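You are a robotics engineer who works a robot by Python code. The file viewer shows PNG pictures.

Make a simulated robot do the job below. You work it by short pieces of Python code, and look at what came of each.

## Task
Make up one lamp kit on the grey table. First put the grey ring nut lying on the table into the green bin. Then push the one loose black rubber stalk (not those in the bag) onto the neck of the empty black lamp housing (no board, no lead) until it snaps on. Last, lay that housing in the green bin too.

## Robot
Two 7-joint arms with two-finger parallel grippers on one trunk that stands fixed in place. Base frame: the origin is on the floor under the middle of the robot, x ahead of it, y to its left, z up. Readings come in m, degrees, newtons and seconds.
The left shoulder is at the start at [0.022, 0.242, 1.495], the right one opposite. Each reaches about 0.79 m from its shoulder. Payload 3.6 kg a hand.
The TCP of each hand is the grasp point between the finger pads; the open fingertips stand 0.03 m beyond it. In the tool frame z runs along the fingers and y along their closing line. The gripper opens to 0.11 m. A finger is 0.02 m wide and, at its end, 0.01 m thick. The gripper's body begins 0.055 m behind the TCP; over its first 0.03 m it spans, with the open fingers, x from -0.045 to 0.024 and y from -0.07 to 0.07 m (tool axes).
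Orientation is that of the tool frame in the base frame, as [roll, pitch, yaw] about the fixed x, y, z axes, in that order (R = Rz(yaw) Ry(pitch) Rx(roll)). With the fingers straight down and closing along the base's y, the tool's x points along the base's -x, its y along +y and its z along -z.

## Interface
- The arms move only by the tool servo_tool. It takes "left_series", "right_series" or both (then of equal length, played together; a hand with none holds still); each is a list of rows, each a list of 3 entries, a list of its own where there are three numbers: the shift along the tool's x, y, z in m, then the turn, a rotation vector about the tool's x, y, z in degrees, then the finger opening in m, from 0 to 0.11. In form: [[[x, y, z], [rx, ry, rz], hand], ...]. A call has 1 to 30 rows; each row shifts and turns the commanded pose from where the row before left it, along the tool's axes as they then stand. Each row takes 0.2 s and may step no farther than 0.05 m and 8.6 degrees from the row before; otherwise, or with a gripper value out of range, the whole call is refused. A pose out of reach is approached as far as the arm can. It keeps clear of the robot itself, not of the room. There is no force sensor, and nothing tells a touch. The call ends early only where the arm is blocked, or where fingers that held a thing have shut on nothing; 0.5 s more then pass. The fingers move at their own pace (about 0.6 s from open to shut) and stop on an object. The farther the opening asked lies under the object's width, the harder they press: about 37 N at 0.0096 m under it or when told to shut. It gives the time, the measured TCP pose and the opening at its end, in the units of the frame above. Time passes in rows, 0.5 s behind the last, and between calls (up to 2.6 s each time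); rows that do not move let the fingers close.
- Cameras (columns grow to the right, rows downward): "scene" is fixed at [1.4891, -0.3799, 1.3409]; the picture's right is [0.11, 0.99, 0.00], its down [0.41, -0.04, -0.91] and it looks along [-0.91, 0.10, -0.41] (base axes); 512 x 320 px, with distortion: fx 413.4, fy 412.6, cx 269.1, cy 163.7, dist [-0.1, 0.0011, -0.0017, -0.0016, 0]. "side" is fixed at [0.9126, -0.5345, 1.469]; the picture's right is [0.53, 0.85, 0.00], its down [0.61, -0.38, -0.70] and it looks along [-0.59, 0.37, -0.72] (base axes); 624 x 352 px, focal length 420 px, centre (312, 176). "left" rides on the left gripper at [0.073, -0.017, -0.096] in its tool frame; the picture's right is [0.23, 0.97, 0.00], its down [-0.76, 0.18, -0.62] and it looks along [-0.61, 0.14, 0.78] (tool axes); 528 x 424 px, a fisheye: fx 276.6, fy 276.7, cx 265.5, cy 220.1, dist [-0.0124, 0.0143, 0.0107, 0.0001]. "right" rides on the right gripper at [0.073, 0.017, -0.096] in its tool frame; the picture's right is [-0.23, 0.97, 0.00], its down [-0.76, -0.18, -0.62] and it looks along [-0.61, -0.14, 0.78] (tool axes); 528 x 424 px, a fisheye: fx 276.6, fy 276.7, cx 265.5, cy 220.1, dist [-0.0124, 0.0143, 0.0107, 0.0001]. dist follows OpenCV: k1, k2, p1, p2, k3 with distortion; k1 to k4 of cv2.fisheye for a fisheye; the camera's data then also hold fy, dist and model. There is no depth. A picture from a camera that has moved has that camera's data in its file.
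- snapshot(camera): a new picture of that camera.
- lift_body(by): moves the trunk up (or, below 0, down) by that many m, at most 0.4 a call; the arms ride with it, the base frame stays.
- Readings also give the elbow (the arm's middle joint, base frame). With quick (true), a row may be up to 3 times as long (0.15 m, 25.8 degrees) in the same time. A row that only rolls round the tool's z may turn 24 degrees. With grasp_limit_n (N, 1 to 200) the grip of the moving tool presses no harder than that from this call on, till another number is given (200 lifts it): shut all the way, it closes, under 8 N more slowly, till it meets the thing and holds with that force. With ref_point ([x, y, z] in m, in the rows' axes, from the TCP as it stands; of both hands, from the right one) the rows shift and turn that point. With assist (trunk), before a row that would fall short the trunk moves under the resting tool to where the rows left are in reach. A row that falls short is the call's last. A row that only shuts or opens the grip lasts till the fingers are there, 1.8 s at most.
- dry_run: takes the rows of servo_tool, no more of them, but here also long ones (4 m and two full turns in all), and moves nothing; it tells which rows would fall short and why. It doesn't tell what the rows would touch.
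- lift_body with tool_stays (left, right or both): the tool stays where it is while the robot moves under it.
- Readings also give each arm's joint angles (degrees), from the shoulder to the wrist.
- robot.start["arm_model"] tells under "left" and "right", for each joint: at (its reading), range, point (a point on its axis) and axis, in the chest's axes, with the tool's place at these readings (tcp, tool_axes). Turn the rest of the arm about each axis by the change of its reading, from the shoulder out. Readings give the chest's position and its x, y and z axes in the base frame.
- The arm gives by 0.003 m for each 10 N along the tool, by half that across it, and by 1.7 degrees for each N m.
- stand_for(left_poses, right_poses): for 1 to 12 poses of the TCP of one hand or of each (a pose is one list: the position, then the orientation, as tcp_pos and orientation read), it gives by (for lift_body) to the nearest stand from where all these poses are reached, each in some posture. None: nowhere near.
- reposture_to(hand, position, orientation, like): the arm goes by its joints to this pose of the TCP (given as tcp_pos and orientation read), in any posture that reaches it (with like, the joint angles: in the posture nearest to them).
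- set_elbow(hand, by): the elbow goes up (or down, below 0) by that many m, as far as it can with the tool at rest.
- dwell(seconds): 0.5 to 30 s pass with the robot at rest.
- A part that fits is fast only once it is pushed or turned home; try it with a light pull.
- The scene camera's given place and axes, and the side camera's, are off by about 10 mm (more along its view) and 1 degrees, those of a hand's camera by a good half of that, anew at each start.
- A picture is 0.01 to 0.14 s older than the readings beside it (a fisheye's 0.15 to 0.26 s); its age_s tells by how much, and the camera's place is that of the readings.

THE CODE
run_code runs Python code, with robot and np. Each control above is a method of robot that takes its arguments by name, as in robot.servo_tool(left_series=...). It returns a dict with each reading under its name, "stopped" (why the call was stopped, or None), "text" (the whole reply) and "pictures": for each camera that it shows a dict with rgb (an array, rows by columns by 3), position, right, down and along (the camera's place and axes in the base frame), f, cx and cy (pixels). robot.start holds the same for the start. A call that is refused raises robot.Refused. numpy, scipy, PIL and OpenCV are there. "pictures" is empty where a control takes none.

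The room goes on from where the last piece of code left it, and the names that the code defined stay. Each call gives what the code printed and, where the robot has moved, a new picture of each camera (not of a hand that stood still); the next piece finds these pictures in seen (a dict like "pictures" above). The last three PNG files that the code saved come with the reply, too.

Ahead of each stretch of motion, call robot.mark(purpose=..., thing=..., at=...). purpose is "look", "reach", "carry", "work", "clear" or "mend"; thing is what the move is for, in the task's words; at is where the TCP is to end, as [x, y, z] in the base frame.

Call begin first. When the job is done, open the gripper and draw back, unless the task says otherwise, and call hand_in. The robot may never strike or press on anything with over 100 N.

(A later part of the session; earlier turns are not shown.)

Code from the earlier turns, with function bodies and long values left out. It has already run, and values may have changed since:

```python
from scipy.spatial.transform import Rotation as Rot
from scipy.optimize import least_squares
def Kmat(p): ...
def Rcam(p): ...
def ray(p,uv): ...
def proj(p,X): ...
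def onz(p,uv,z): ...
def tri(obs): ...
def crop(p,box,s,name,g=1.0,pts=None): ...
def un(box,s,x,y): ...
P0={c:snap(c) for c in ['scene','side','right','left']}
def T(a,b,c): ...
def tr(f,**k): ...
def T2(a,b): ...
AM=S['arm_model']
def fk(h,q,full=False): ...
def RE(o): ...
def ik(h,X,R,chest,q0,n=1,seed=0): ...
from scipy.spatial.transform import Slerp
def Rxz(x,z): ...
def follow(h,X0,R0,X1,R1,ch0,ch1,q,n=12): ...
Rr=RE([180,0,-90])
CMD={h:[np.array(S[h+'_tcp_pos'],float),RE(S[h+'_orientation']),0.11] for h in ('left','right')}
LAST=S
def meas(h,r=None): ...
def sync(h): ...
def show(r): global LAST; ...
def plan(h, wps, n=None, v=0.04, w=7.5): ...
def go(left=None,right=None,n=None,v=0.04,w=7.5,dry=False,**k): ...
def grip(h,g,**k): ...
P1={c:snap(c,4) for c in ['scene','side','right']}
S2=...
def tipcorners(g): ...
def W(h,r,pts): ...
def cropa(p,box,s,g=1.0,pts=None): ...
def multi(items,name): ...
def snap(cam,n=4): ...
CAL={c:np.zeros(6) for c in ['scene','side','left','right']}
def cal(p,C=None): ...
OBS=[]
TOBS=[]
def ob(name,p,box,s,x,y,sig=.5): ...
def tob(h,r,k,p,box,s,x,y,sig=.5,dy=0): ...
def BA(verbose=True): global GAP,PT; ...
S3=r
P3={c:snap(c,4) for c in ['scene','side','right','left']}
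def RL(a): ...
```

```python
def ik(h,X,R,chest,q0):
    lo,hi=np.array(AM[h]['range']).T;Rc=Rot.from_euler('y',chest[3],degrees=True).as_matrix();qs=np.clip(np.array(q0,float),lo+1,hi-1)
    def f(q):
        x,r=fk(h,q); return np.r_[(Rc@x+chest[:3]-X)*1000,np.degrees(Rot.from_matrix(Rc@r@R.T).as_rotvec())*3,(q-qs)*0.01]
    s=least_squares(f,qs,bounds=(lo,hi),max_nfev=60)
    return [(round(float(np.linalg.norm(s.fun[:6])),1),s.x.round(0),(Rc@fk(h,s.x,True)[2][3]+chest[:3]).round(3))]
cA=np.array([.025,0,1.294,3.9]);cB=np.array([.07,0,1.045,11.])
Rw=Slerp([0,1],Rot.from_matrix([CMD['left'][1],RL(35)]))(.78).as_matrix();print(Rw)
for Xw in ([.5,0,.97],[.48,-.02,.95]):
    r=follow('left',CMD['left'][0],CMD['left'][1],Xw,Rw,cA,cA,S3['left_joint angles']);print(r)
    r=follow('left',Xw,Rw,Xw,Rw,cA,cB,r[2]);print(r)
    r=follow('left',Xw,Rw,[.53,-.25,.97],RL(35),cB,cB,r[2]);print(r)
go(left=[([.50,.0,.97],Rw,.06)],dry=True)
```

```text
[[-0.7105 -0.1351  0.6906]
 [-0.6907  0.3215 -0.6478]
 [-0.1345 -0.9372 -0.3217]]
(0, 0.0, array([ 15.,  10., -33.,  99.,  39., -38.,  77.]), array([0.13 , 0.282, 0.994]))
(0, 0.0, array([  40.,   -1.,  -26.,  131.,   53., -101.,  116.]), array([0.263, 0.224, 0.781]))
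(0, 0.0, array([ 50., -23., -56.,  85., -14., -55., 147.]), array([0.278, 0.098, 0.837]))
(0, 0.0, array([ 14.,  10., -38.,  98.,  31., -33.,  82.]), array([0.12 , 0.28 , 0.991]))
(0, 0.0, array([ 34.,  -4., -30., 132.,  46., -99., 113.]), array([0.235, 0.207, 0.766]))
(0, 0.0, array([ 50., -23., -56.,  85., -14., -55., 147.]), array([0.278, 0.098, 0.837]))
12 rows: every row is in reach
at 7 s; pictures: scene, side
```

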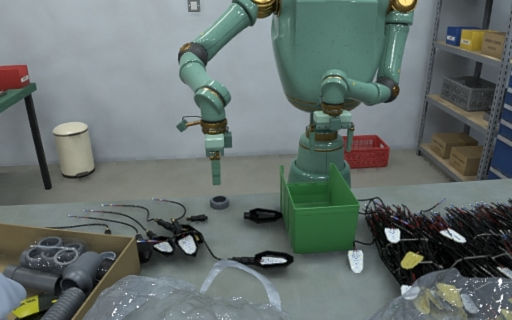

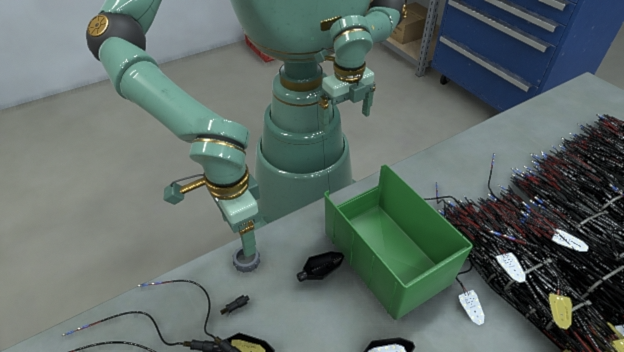

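```python
def show(r):
    global LAST; LAST=r
    print('t',r['time_s'],'stopped',r['stopped'],'chest',r['chest position'],round(np.degrees(np.arcsin(r['chest axes'][2][0])),1))
    for l in r['text'].split('\n'):
        if not l.startswith(('time_s','left_','right_','chest','trunk travel')): print('  !!',l)
    for h in ('left','right'):
        X,R=meas(h,r)
        print(h,r[h+'_tcp_pos'],r[h+'_orientation'],r[h+'_opening'],r[h+'_joint angles'],r[h+'_elbow'],'err mm',((X-CMD[h][0])*1000).round(1),'deg',np.degrees(Rot.from_matrix(R@CMD[h][1].T).as_rotvec()).round(2))
def okay(r): return not r['stopped'] and 'out of reach' not in r['text']
robot.mark(purpose='reach',thing='empty black lamp housing',at=[.51,0,.98])
r=go(left=[([.51,.0,.98],Rw,.06)]);S4=r
P4={c:snap(c,4) for c in ['scene','side','right','left']}
if okay(r):
    robot.mark(purpose='reach',thing='grey ring nut',at=[.462,-.404,.797])
    r=robot.lift_body(by=-0.23,tool_stays='both');show(r);S5=r
    P5={c:snap(c,4) for c in ['scene','side','right','left']}
    for p in [[0.539,-0.455,0.795,180,0,-90],[0.56,-0.34,0.805,180,0,-90],[0.57,-0.16,0.8,180,0,-90]]: print(tr(robot.stand_for,right_poses=[p]))
```

```text
t 9.9 stopped None chest [0.0248, -0.0007, 1.2945] 3.9
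  !! left joints allow a turn about the tool's z of: [360.0, -50.0]
left [0.5099, -0.0004, 0.9792] [-109.1, 7.7, -135.9] 0.0591 [16.6, 9.1, -31.9, 98.9, 40.9, -40.4, 76.2] [0.137, 0.2736, 0.9965] err mm [-0.1 -0.4 -0.8] deg [ 0.09  0.13 -0.07]
right [0.4626, -0.4065, 0.8787] [179.8, 0.0, -90.0] 0.0809 [37.9, 49.4, -43.6, 78.6, 88.5, -99.1, -42.6] [0.1858, -0.4656, 1.122] err mm [ 0.   0.1 -0.2] deg [0. 0. 0.]
t 13.7 stopped None chest [0.1008, 0.0004, 1.0621] 16.3
left [0.5101, -0.0002, 0.9794] [-109.1, 7.7, -135.9] 0.0591 [41.3, -3.0, -26.3, 135.0, 52.5, -104.2, 115.5] [0.2736, 0.2092, 0.7824] err mm [ 0.1 -0.2 -0.6] deg [ 0.09  0.13 -0.07]
right [0.4624, -0.4065, 0.8792] [-180.0, 0.0, -90.0] 0.0809 [65.3, 74.7, -40.1, 113.4, 131.1, -129.3, -9.9] [0.2111, -0.5377, 1.009] err mm [-0.2  0.1  0.3] deg [ 0.  -0.2  0. ]
by: 0.0
by: 0.0
by: 0.0
at 14 s; pictures: scene, left, side
```

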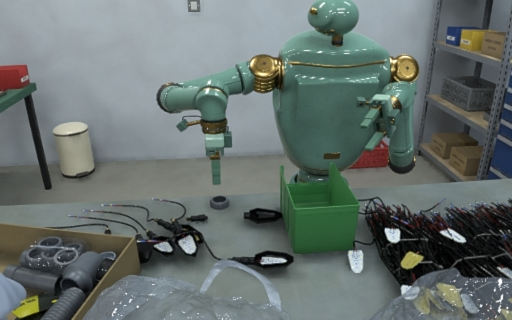

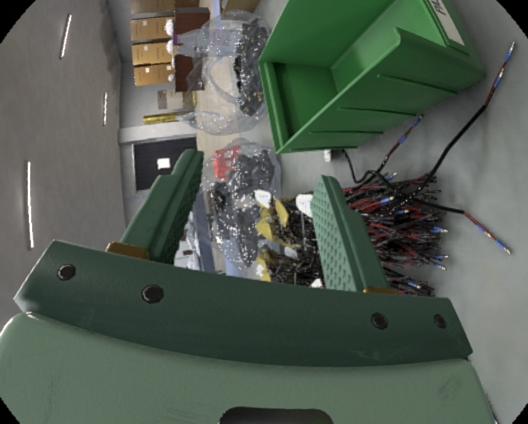

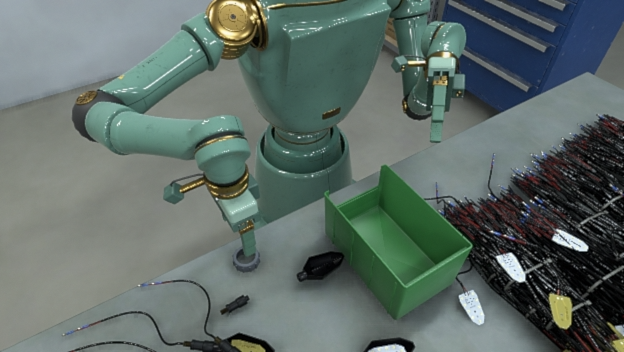

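```python
def toolcam(h):
    p=dict(P0[h]);R=RE([-38.56,0,103.12 if h=='right' else 76.88]).T
    p['position']=np.array([.073,.017 if h=='right' else -.017,-.096]);p['right'],p['down'],p['along']=R;return p
TC={h:toolcam(h) for h in ('left','right')}
def BA(pr=True):
    global PT,GAP
    names=[n for n in dict.fromkeys(o[0] for o in OBS) if sum(o[0]==n for o in OBS)>1]
    X0=[tri([(o[1],o[2]) for o in OBS if o[0]==n])[0]*1000 for n in names]
    cams=list(CAL);pics=list({id(o[1]):o[1] for o in OBS if o[1]['cam'] in TC}.values());pid={id(p):i for i,p in enumerate(pics)};N=26+3*len(names)
    def f(x,ret=False):
        C={c:x[6*i:6*i+6] for i,c in enumerate(cams)};gap,dz=x[24:26];Xs=x[26:N].reshape(-1,3)/1000;E=x[N:].reshape(-1,6);res=[];lab=[];cache={}
        def cp(p):
            if id(p) not in cache: cache[id(p)]=cal(p,{p['cam']:C[p['cam']]+(E[pid[id(p)]] if id(p) in pid else 0)})
            return cache[id(p)]
        for n,p,uv,sig in OBS:
            if n in names: res.append((proj(cp(p),Xs[names.index(n)])[0]-uv)/sig);lab.append((n,p['cam']))
        for h,r,k,p,uv,sig,dy in TOBS:
            t=tipcorners(r[h+'_opening']+gap/1000+2*dy)[k]+[0,0,dz/1000]
            q=proj(cp(TC[h]),t) if p['cam']==h else proj(cp(p),W(h,r,t))
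            res.append((q[0]-uv)/sig);lab.append((h+str(k),p['cam']))
        if ret: return res,lab
        pri=[C[c]/(np.array([8,8,14,.8,.8,.8]) if c in('scene','side') else np.array([4,4,6,.5,.5,.5])) for c in cams]
        return np.r_[np.concatenate(res),np.concatenate(pri),gap/3,dz/1.,(E/[.7,.7,.7,.08,.08,.08]).ravel()]
    s=least_squares(f,np.r_[np.concatenate([CAL[c] for c in cams]),4,0,np.ravel(X0),np.zeros(6*len(pics))],loss='soft_l1',f_scale=2,max_nfev=25)
    sd=np.sqrt(np.diag(np.linalg.inv(s.jac.T@s.jac)))
    for i,c in enumerate(cams): CAL[c]=s.x[6*i:6*i+6];print(c,CAL[c].round(2),sd[6*i:6*i+6].round(2))
    GAP=s.x[24:26];print('gap,dz',GAP,sd[24:26])
    PT={n:s.x[26+3*i:29+3*i]/1000 for i,n in enumerate(names)}
    for i,n in enumerate(names): print(n,PT[n],sd[26+3*i:29+3*i].round(1))
    res,lab=f(s.x,True);print('rms',np.sqrt(np.mean(np.square(res))),[(l,r.round(1)) for r,l in zip(res,lab) if np.abs(r).max()>2])
BA()
Xr=np.array([PT['ring'][0],PT['ring'][1],PT['ring'][2]+.018]);print(Xr)
assert abs(Xr[2]-.799)<.004
robot.mark(purpose='reach',thing='grey ring nut',at=Xr.tolist())
r=go(right=[(Xr,Rr,.07)],v=.03);S6=r
P6={c:snap(c,4) for c in ['scene','side','right']}
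multi([(P6['right'],(0,0,528,424),2,.7)],'a.png')
multi([(P6['scene'],(180,170,260,230),8,.8),(P6['side'],(210,225,290,295),8,.8)],'b.png')
multi([(P5['left'],(240,0,528,270),4,.8)],'c.png')
```

```text
scene [-1.43 -4.1   2.42  0.19  0.39 -0.02] [6.17 6.71 5.19 0.36 0.32 0.33]
side [ 3.27 -1.72 -9.6   0.    0.13  0.04] [5.66 5.53 3.44 0.41 0.4  0.29]
left [ 3.89  1.72  0.72 -0.16 -0.34  0.32] [0.66 0.86 1.19 0.24 0.22 0.13]
right [ 2.17  1.58 -0.35  0.21 -0.17 -0.38] [0.5  0.73 1.24 0.15 0.17 0.11]
gap,dz [3.6206 0.2212] [0.7004 0.9684]
ring [ 0.4614 -0.4028  0.7803] [0.7 0.7 1.7]
brass [ 0.5383 -0.4892  0.7689] [0.8 0.9 1.8]
plug [ 0.5386 -0.4354  0.771 ] [0.8 0.8 1.7]
neck [ 0.5586 -0.34    0.7833] [0.9 0.9 1.7]
w1 [ 0.4508 -0.1072  0.7664] [1.2 1.2 2.2]
w2 [ 0.471  -0.09    0.7659] [1.3 1.2 2.3]
binNL [ 0.4837 -0.0918  0.8869] [1.3 1.  1.7]
binNR [ 0.4843 -0.2352  0.8856] [0.9 0.9 1.6]
binFR [ 0.7131 -0.2343  0.8855] [2.1 1.8 2.9]
binFL [ 0.7135 -0.0895  0.887 ] [2.3 2.4 3.1]
rms 0.5200866739339921 []
[ 0.4614 -0.4028  0.7983]
t 15.1 stopped None chest [0.1008, 0.0004, 1.0623] 16.3
  !! right joints allow a turn about the tool's z of: [190.0, -170.0]
left [0.5102, -0.0003, 0.9791] [-109.1, 7.8, -135.9] 0.0591 [41.2, -3.0, -26.3, 134.9, 52.4, -104.1, 115.4] [0.2736, 0.2092, 0.7824] err mm [ 0.2 -0.3 -0.9] deg [ 0.16  0.06 -0.07]
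right [0.4612, -0.4029, 0.799] [-179.7, 0.2, -90.0] 0.069 [51.6, 72.6, -38.9, 112.6, 113.6, -113.9, -19.6] [0.2015, -0.5349, 0.9805] err mm [-0.2 -0.1  0.7] deg [ 0.2 -0.3 -0. ]
at 15 s; pictures: scene, right, side, a.png, b.png, c.png
```

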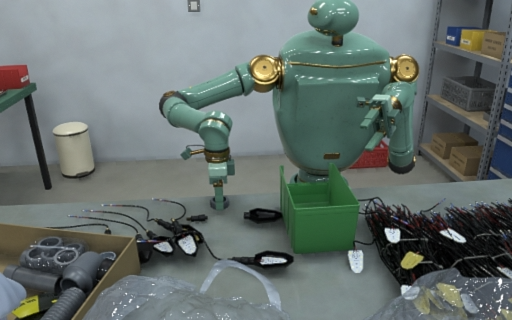

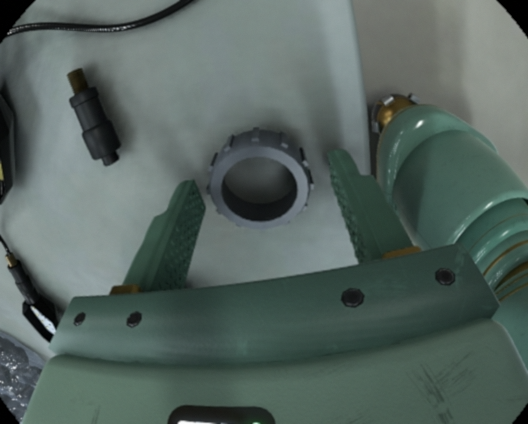

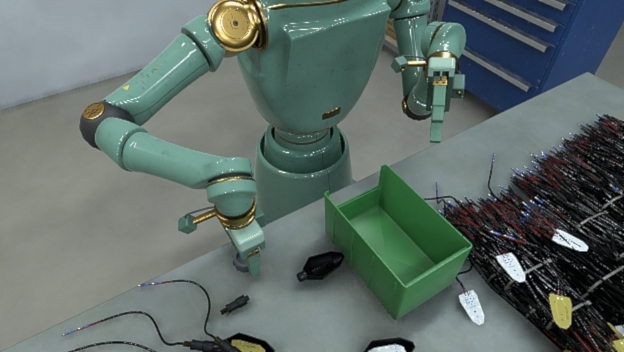

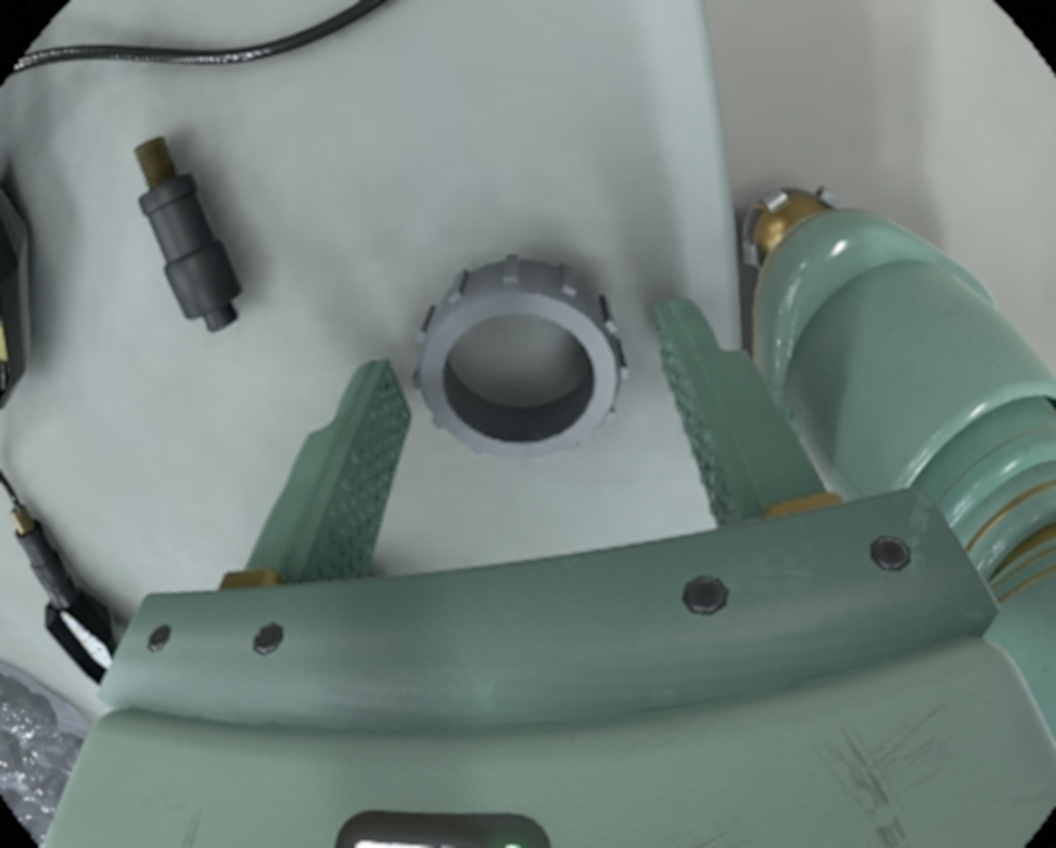

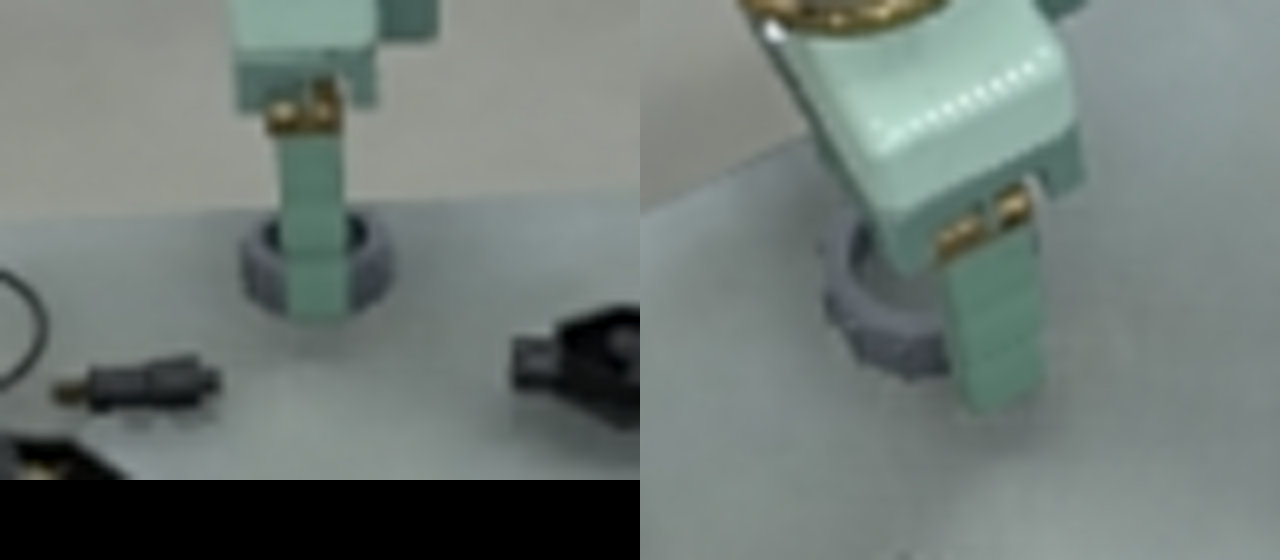

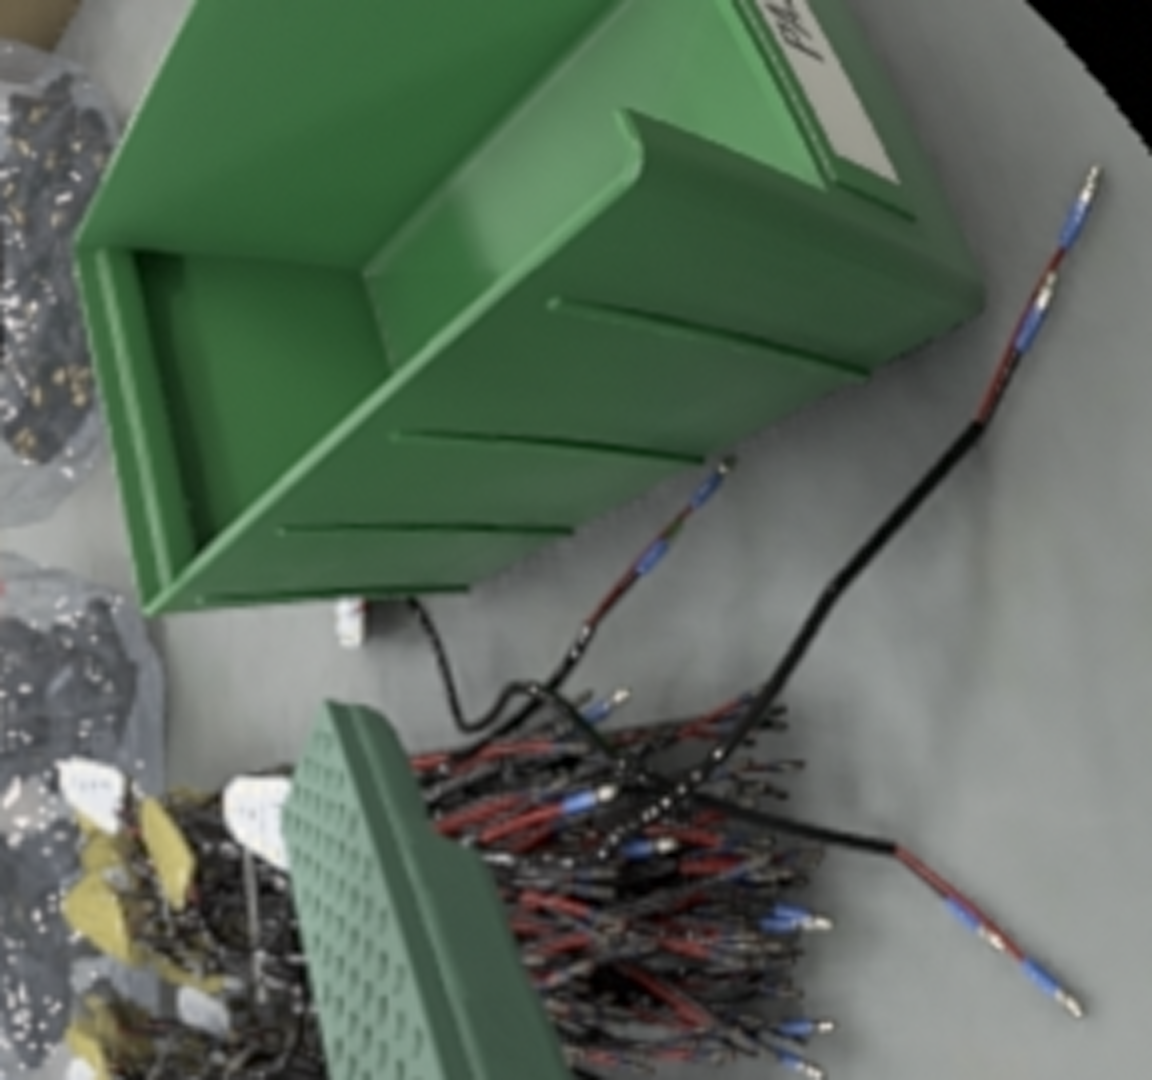

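```python
for n,a in [('ring',(518,376)),('brass',(149,143)),('plug',(223,323))]: ob(n,P6['right'],(0,0),2,*a,sig=.8)
for n,a in [('binNL',(636,170)),('binFR',(80,243)),('binFL',(148,610)),('w1',(1092,181)),('w2',(1047,289)),('w3',(1069,1002))]: ob(n,P5['left'],(240,0),4,*a,sig=.8)
tob('left',S5,2,P5['left'],(240,0),4,326,698,.7);tob('left',S5,3,P5['left'],(240,0),4,280,820,.7)
tob('right',S6,0,P6['side'],(210,225),8,978-640,417,1,.004);tob('right',S6,1,P6['side'],(210,225),8,1047-640,385,1,.004)
tob('right',S6,0,P6['scene'],(180,170),8,288,325,1,.004);tob('right',S6,1,P6['scene'],(180,170),8,349,322,1,.004)
BA()
r=grip('right',0.0);S7=r
def RX(a): return Rot.from_euler('x',a,degrees=True).as_matrix()
def RZ(a): return Rot.from_euler('z',a,degrees=True).as_matrix()
Rt=RX(-10)@Rr;print(Rt)
wp=[([.463,-.40,.85],Rr,None),([.50,-.35,.935],RX(-3)@Rr,None),([.575,-.255,.96],RX(-7)@Rr,None),([.625,-.193,.935],Rt,None),([.628,-.191,.87],Rt,None),([.628,-.191,.808],Rt,None)]
go(right=wp,dry=True,v=.035)
```

```text
scene [-3.76 -2.93  3.01  0.16  0.53  0.4 ] [5.6  5.55 4.15 0.3  0.29 0.26]
side [ 2.99 -1.42 -8.27 -0.08  0.2   0.4 ] [5.2  5.36 2.61 0.39 0.36 0.23]
left [ 3.94  1.3   1.27 -0.12 -0.32  0.23] [0.51 0.75 0.77 0.19 0.16 0.12]
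right [ 2.44  1.2   0.34  0.25 -0.27 -0.41] [0.44 0.62 0.84 0.13 0.14 0.1 ]
gap,dz [3.6102 0.9857] [0.5133 0.816 ]
ring [ 0.4617 -0.4032  0.7791] [0.5 0.6 1.2]
brass [ 0.5382 -0.4898  0.7688] [0.7 0.6 1.3]
plug [ 0.5387 -0.4359  0.7709] [0.7 0.6 1.2]
neck [ 0.5589 -0.3405  0.7822] [0.8 0.7 1.3]
w1 [ 0.4518 -0.1066  0.7635] [0.9 0.8 1.4]
w2 [ 0.4715 -0.0897  0.7636] [0.9 0.8 1.5]
binNL [ 0.4853 -0.0911  0.8842] [0.9 0.7 1. ]
binNR [ 0.4849 -0.2351  0.8838] [0.8 0.8 1.2]
w3 [0.5056 0.0602 0.7645] [1.8 1.5 3.1]
binFR [ 0.7136 -0.2354  0.8835] [1.4 1.3 1.4]
binFL [ 0.7146 -0.0905  0.8841] [1.6 1.3 1.3]
rms 0.5324375138125608 []
t 16.1 stopped None chest [0.1007, 0.0005, 1.0623] 16.3
  !! right joints allow a turn about the tool's z of: [190.0, -170.0]
left [0.5102, -0.0002, 0.9789] [-109.1, 7.8, -135.9] 0.0591 [41.2, -3.0, -26.3, 134.9, 52.4, -104.0, 115.4] [0.2736, 0.2092, 0.7824] err mm [ 0.2 -0.2 -1.1] deg [ 0.16  0.06 -0.07]
right [0.4612, -0.4032, 0.799] [-179.7, 0.2, -90.0] 0.0509 [51.5, 72.6, -38.9, 112.6, 113.6, -113.8, -19.8] [0.2026, -0.5334, 0.9791] err mm [-0.2 -0.4  0.7] deg [ 0.2 -0.3 -0. ]
[[ 0.     -1.     -0.    ]
 [-0.9848 -0.     -0.1736]
 [ 0.1736  0.     -0.9848]]
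16 rows: every row is in reach
at 16 s; pictures: scene, right, side
```

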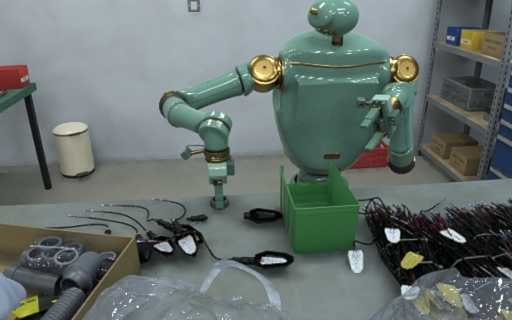

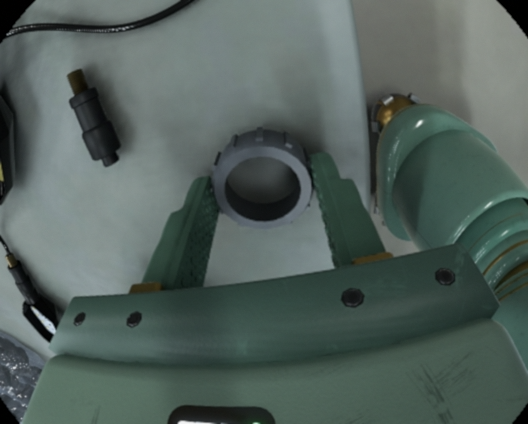

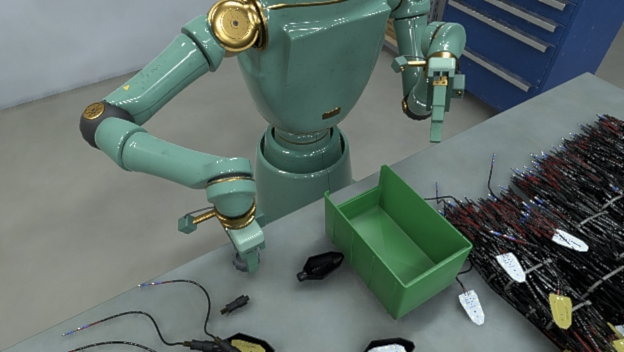

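```python
robot.mark(purpose='carry',thing='grey ring nut',at=[.628,-.191,.808])
r=go(right=wp,v=.035);S8=r
P8={c:snap(c,4) for c in ['scene','side','right','left']}
multi([(P8['left'],(240,0,528,200),4,.8)],'a.png')
multi([(P8['scene'],(260,130,380,260),5,.8),(P8['side'],(320,170,480,320),4,.8)],'b.png')
```

```text
t 19.8 stopped None chest [0.1026, -0.0001, 1.0614] 16.4
  !! right joints allow a turn about the tool's z of: [180.0, -180.0]
left [0.5103, -0.0002, 0.9789] [-109.1, 7.8, -135.9] 0.0591 [41.5, -3.1, -26.3, 135.0, 52.6, -104.5, 115.7] [0.2735, 0.2087, 0.7878] err mm [ 0.3 -0.2 -1.1] deg [ 0.16  0.06 -0.07]
right [0.6285, -0.192, 0.8091] [-179.7, -9.9, -90.1] 0.0509 [91.0, 24.7, -75.0, 73.3, 111.3, -125.6, -0.4] [0.4066, -0.3486, 0.9852] err mm [ 0.5 -1.   1.1] deg [ 0.1  -0.3  -0.05]
at 20 s; pictures: scene, right, side, a.png, b.png
```

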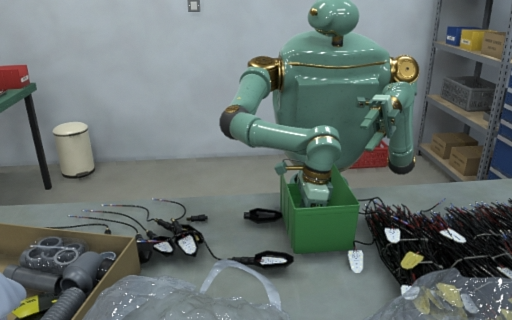

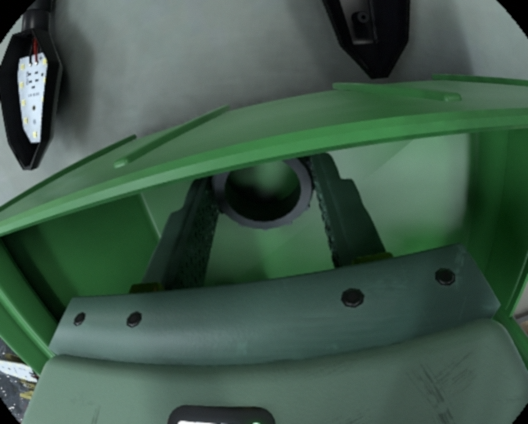

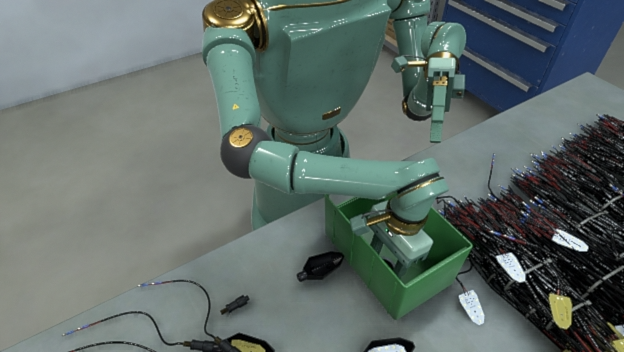

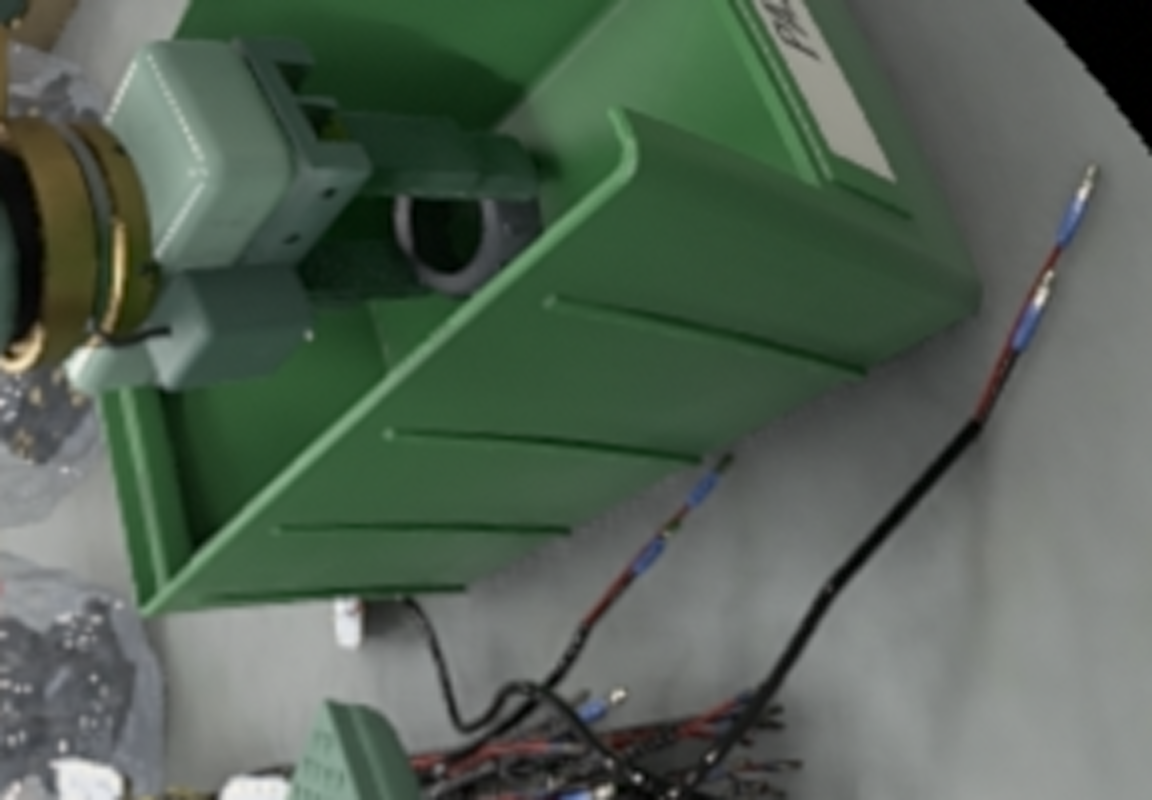

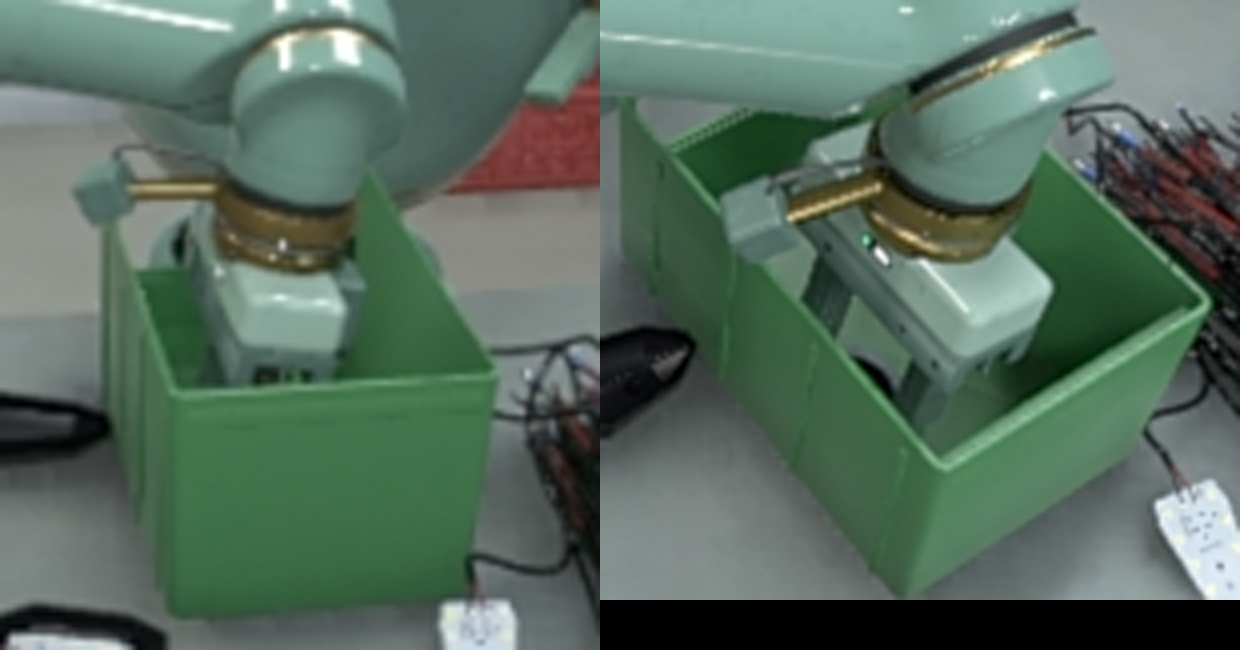

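```python
robot.mark(purpose='clear',thing='grey ring nut',at=[.628,-.191,.93])
r=grip('right',.066)
robot.mark(purpose='reach',thing='empty black lamp housing',at=[.559,-.339,.803])
wp=[([.628,-.189,.87],Rt,None),([.622,-.195,.932],Rt,None),([.59,-.27,.948],RX(-5)@Rr,.055),([.563,-.33,.915],Rr,.045),([.559,-.339,.845],Rr,.04)]
r=go(right=wp,v=.038);S9=r
P9={c:snap(c,6) for c in ['scene','side','right','left']}
multi([(P9['right'],(180,110,360,290),6,.5)],'a.png')
multi([(P9['left'],(240,0,528,200),4,.8)],'b.png')
```

```text
t 20.9 stopped None chest [0.1026, -0.0002, 1.0614] 16.4
  !! right joints allow a turn about the tool's z of: [180.0, -180.0]
left [0.5104, -0.0002, 0.9787] [-109.1, 7.8, -135.9] 0.0591 [41.5, -3.1, -26.3, 135.0, 52.6, -104.5, 115.7] [0.2715, 0.2125, 0.7844] err mm [ 0.4 -0.2 -1.3] deg [ 0.16  0.06 -0.07]
right [0.6281, -0.1922, 0.8092] [-179.7, -9.9, -90.1] 0.0662 [91.0, 24.8, -75.0, 73.5, 111.4, -125.7, -0.3] [0.4066, -0.3486, 0.9852] err mm [ 0.1 -1.2  1.2] deg [ 0.1  -0.3  -0.05]
t 23.5 stopped None chest [0.102, -0.0008, 1.0625] 16.3
  !! right joints allow a turn about the tool's z of: [190.0, -180.0]
left [0.5102, -0.0004, 0.979] [-109.1, 7.8, -135.9] 0.0591 [41.3, -3.0, -26.3, 134.9, 52.5, -104.2, 115.5] [0.2743, 0.2109, 0.7849] err mm [ 0.2 -0.4 -1. ] deg [ 0.16  0.06 -0.07]
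right [0.5559, -0.3398, 0.8467] [-179.7, 0.1, -89.8] 0.0396 [85.7, 56.2, -65.1, 95.9, 121.1, -121.6, -11.9] [0.3074, -0.4859, 0.9952] err mm [-3.1 -0.8  1.7] deg [ 0.1 -0.3  0.2]
at 23 s; pictures: scene, right, side, a.png, b.png
```

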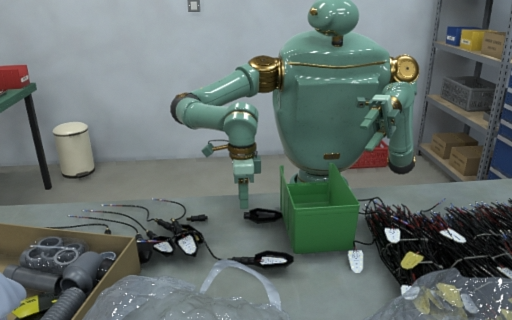

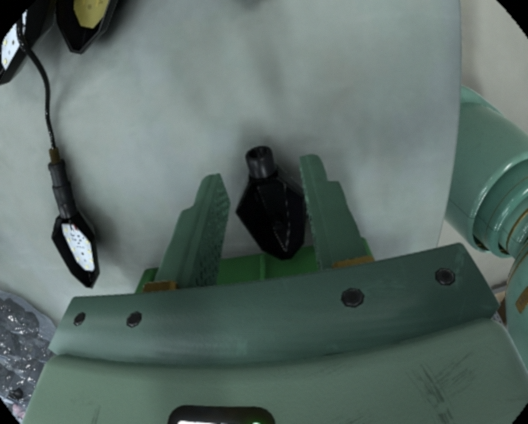

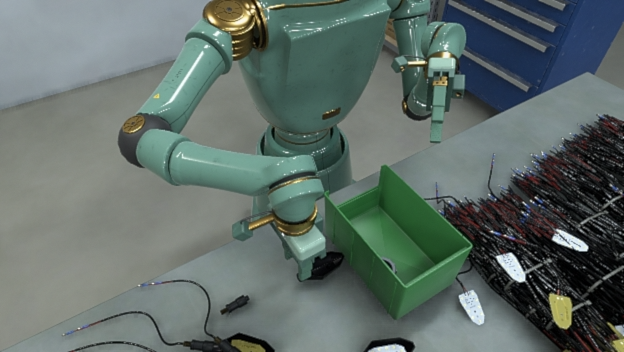

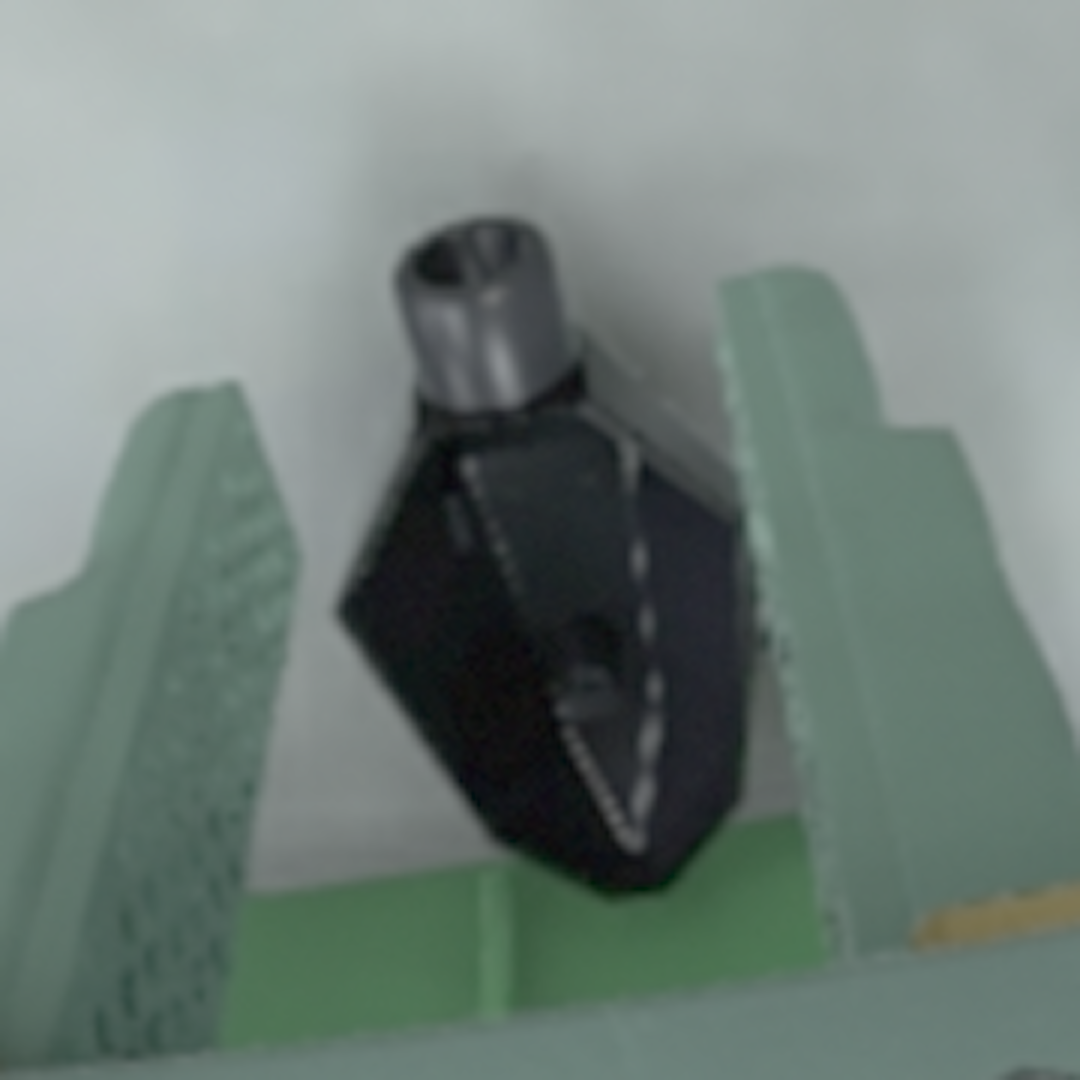

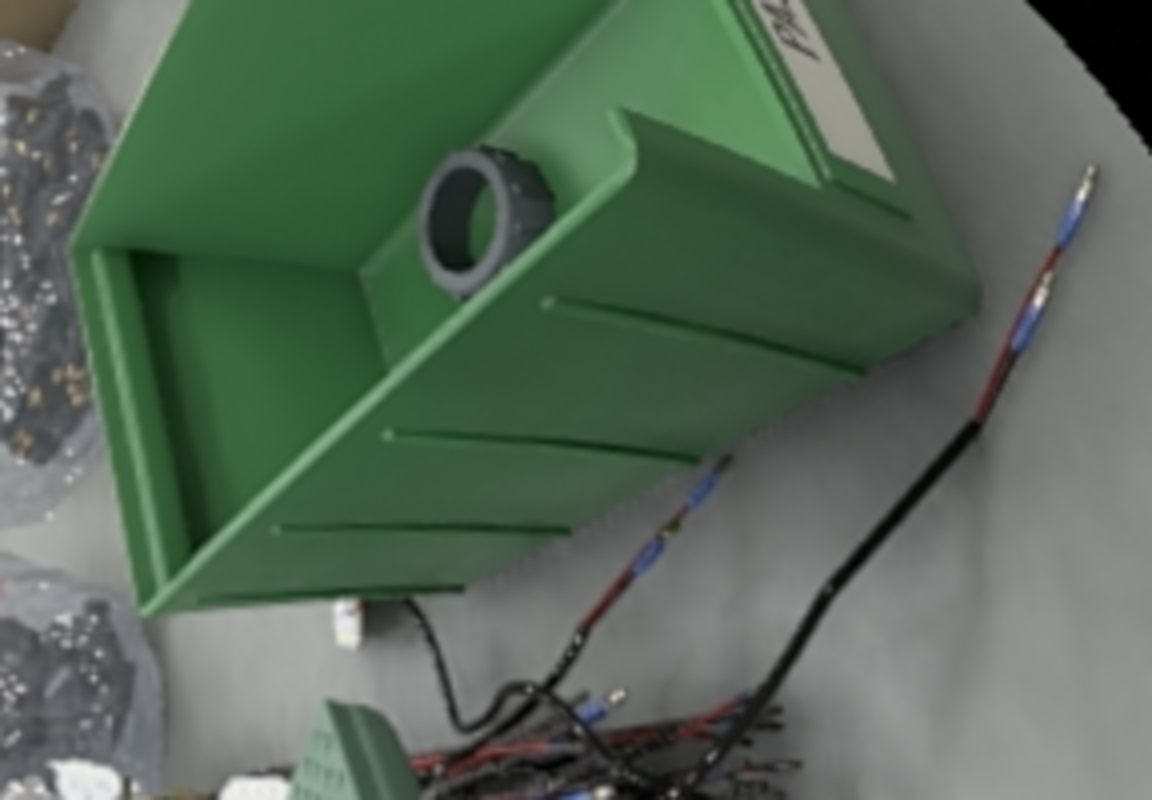

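```python
def tcp_of(p):
    t=TC[p['cam']];R=Rcam(p).T@Rcam(t);u,_,vt=np.linalg.svd(R);R=u@vt
    return p['position']-R@t['position'],R
print(tcp_of(P9['right'])[0],tcp_of(P8['right'])[0],tcp_of(P6['right'])[0])
ob('neck',P9['right'],(180,110),6,467,256)
V9=((180,110),6);V1=((160,30),6);V0=((298,196),10);Vs=((292,243),10);Vc=((235,195),12)
def TT(*l): return tri([(cal(p),un(*v,*xy)) for p,v,xy in l])
print('neck',TT((P9['right'],V9,(467,256)),(P1['right'],V1,(311,681)),(P0['right'],((200,150),6),(626,447)),(P0['scene'],((170,170),7),(519,318)),(P0['side'],((200,220),6),(592,348))))
print('wide +x',TT((P9['right'],V9,(338,612)),(P1['right'],V1,(270,833)),(P0['right'],V0,(288,358)),(P3['side'],Vs,(968-660,330))))
print('wide -x',TT((P1['right'],V1,(438,797)),(P3['right'],((165,215),8),(1043-640,257)),(P3['side'],Vs,(836-660,148)),(P3['scene'],Vc,(272,160))))
print('2nd +x',TT((P9['right'],V9,(497,838)),(P1['right'],V1,(352,948)),(P0['right'],V0,(500,272))))
print('2nd -x',TT((P9['right'],V9,(742,797)),(P1['right'],V1,(459,930)),(P3['side'],Vs,(1050-660,87)),(P3['scene'],Vc,(472,193))))
print('tip',TT((P9['right'],V9,(637,896)),(P1['right'],V1,(421,991)),(P0['right'],V0,(583,180)),(P3['side'],Vs,(1170-660,115)),(P8['right'],((0,0),1),(379,78))))
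multi([(P8['right'],(300,0,440,100),7,.45)],'a.png')
```

```text
[ 0.5555 -0.3385  0.8467] [ 0.6259 -0.1901  0.8085] [ 0.4608 -0.4017  0.7995]
neck (array([ 0.5591, -0.3407,  0.7824]), [0.0001, 0.0005, 0.0006, 0.0006, 0.0005])
wide +x (array([ 0.5825, -0.3025,  0.7877]), [0.0014, 0.0011, 0.0009, 0.0006])
wide -x (array([ 0.5341, -0.3031,  0.7844]), [0.0022, 0.0046, 0.0016, 0.0017])
2nd +x (array([ 0.574 , -0.2597,  0.7834]), [0.0015, 0.0017, 0.0004])
2nd -x (array([ 0.5423, -0.258 ,  0.7808]), [0.0014, 0.0005, 0.0007, 0.0016])
tip (array([ 0.5588, -0.2404,  0.7799]), [0.0008, 0.0006, 0.0014, 0.0004, 0.0018])
at 23 s; pictures: a.png
```

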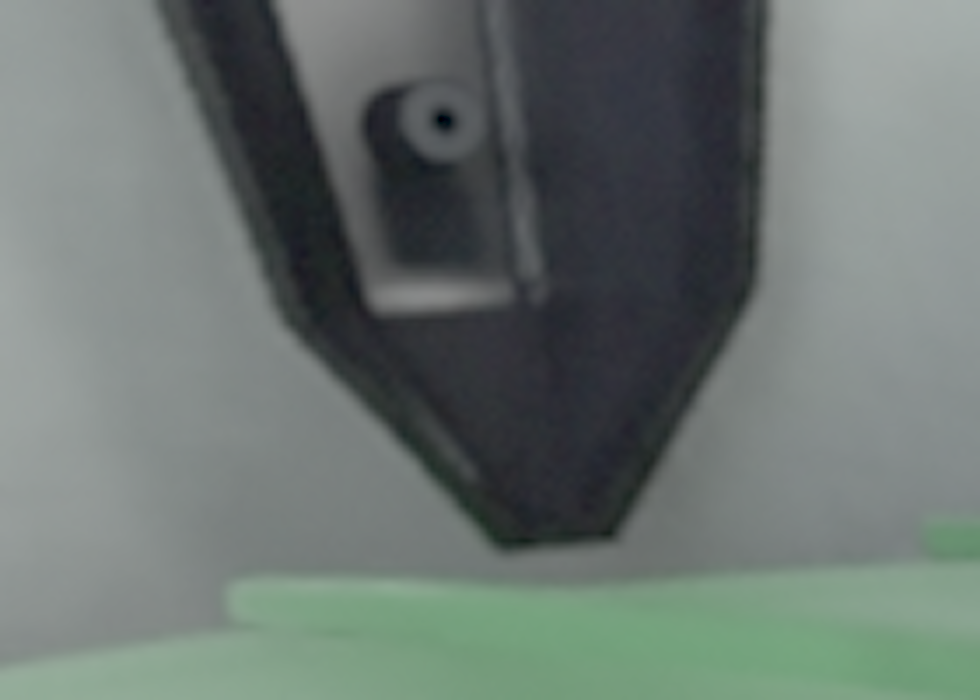

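```python
print('neck base',onz(cal(P9['right']),un(*V9,505,410),.7892))
def best(h,r,P):
    a,b=meas(h,r),tcp_of(P[h]);return (a[0]+b[0])/2,Rot.from_matrix([a[1],b[1]]).mean().as_matrix()
CMD['right'][0],CMD['right'][1]=best('right',S9,P9)
r=go(right=[([.559,-.3395,.805],Rr,.032)],v=.02);S10=r
P10={c:snap(c,6) for c in ['scene','side','right']}
print(tcp_of(P10['right'])[0])
def circ(C,ax,r,n=12):
    ax=np.array(ax,float);ax/=np.linalg.norm(ax);u=np.cross(ax,[0,0,1.]) if abs(ax[2])<.9 else np.cross(ax,[0,1.,0]);u/=np.linalg.norm(u);v=np.cross(ax,u)
    t=np.linspace(0,2*np.pi,n,endpoint=False);return np.array(C)+r*(np.outer(np.cos(t),u)+np.outer(np.sin(t),v))
multi([(P10['right'],(190,130,350,280),7,.5,proj(cal(P10['right']),circ([.5591,-.3407,.7824],[0,1,-.11],.008)))],'a.png')
multi([(P10['scene'],(220,180,290,230),8,.7),(P10['side'],(280,240,350,300),8,.7)],'b.png')
```

```text
neck base [ 0.5585 -0.3251  0.7892]
t 24.5 stopped None chest [0.1022, -0.0008, 1.0625] 16.3
  !! right joints allow a turn about the tool's z of: [190.0, -170.0]
left [0.5104, -0.0003, 0.9787] [-109.1, 7.8, -135.9] 0.0591 [41.3, -3.0, -26.3, 135.0, 52.5, -104.2, 115.5] [0.2743, 0.2109, 0.7849] err mm [ 0.4 -0.3 -1.3] deg [ 0.16  0.06 -0.07]
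right [0.5609, -0.3383, 0.8052] [-180.0, 0.0, -90.3] 0.0317 [80.4, 54.5, -64.5, 93.4, 114.3, -116.1, -16.0] [0.3071, -0.4814, 0.9794] err mm [1.9 1.2 0.2] deg [-0.  -0.  -0.3]
[ 0.5601 -0.338   0.8057]
at 25 s; pictures: scene, right, side, a.png, b.png
```

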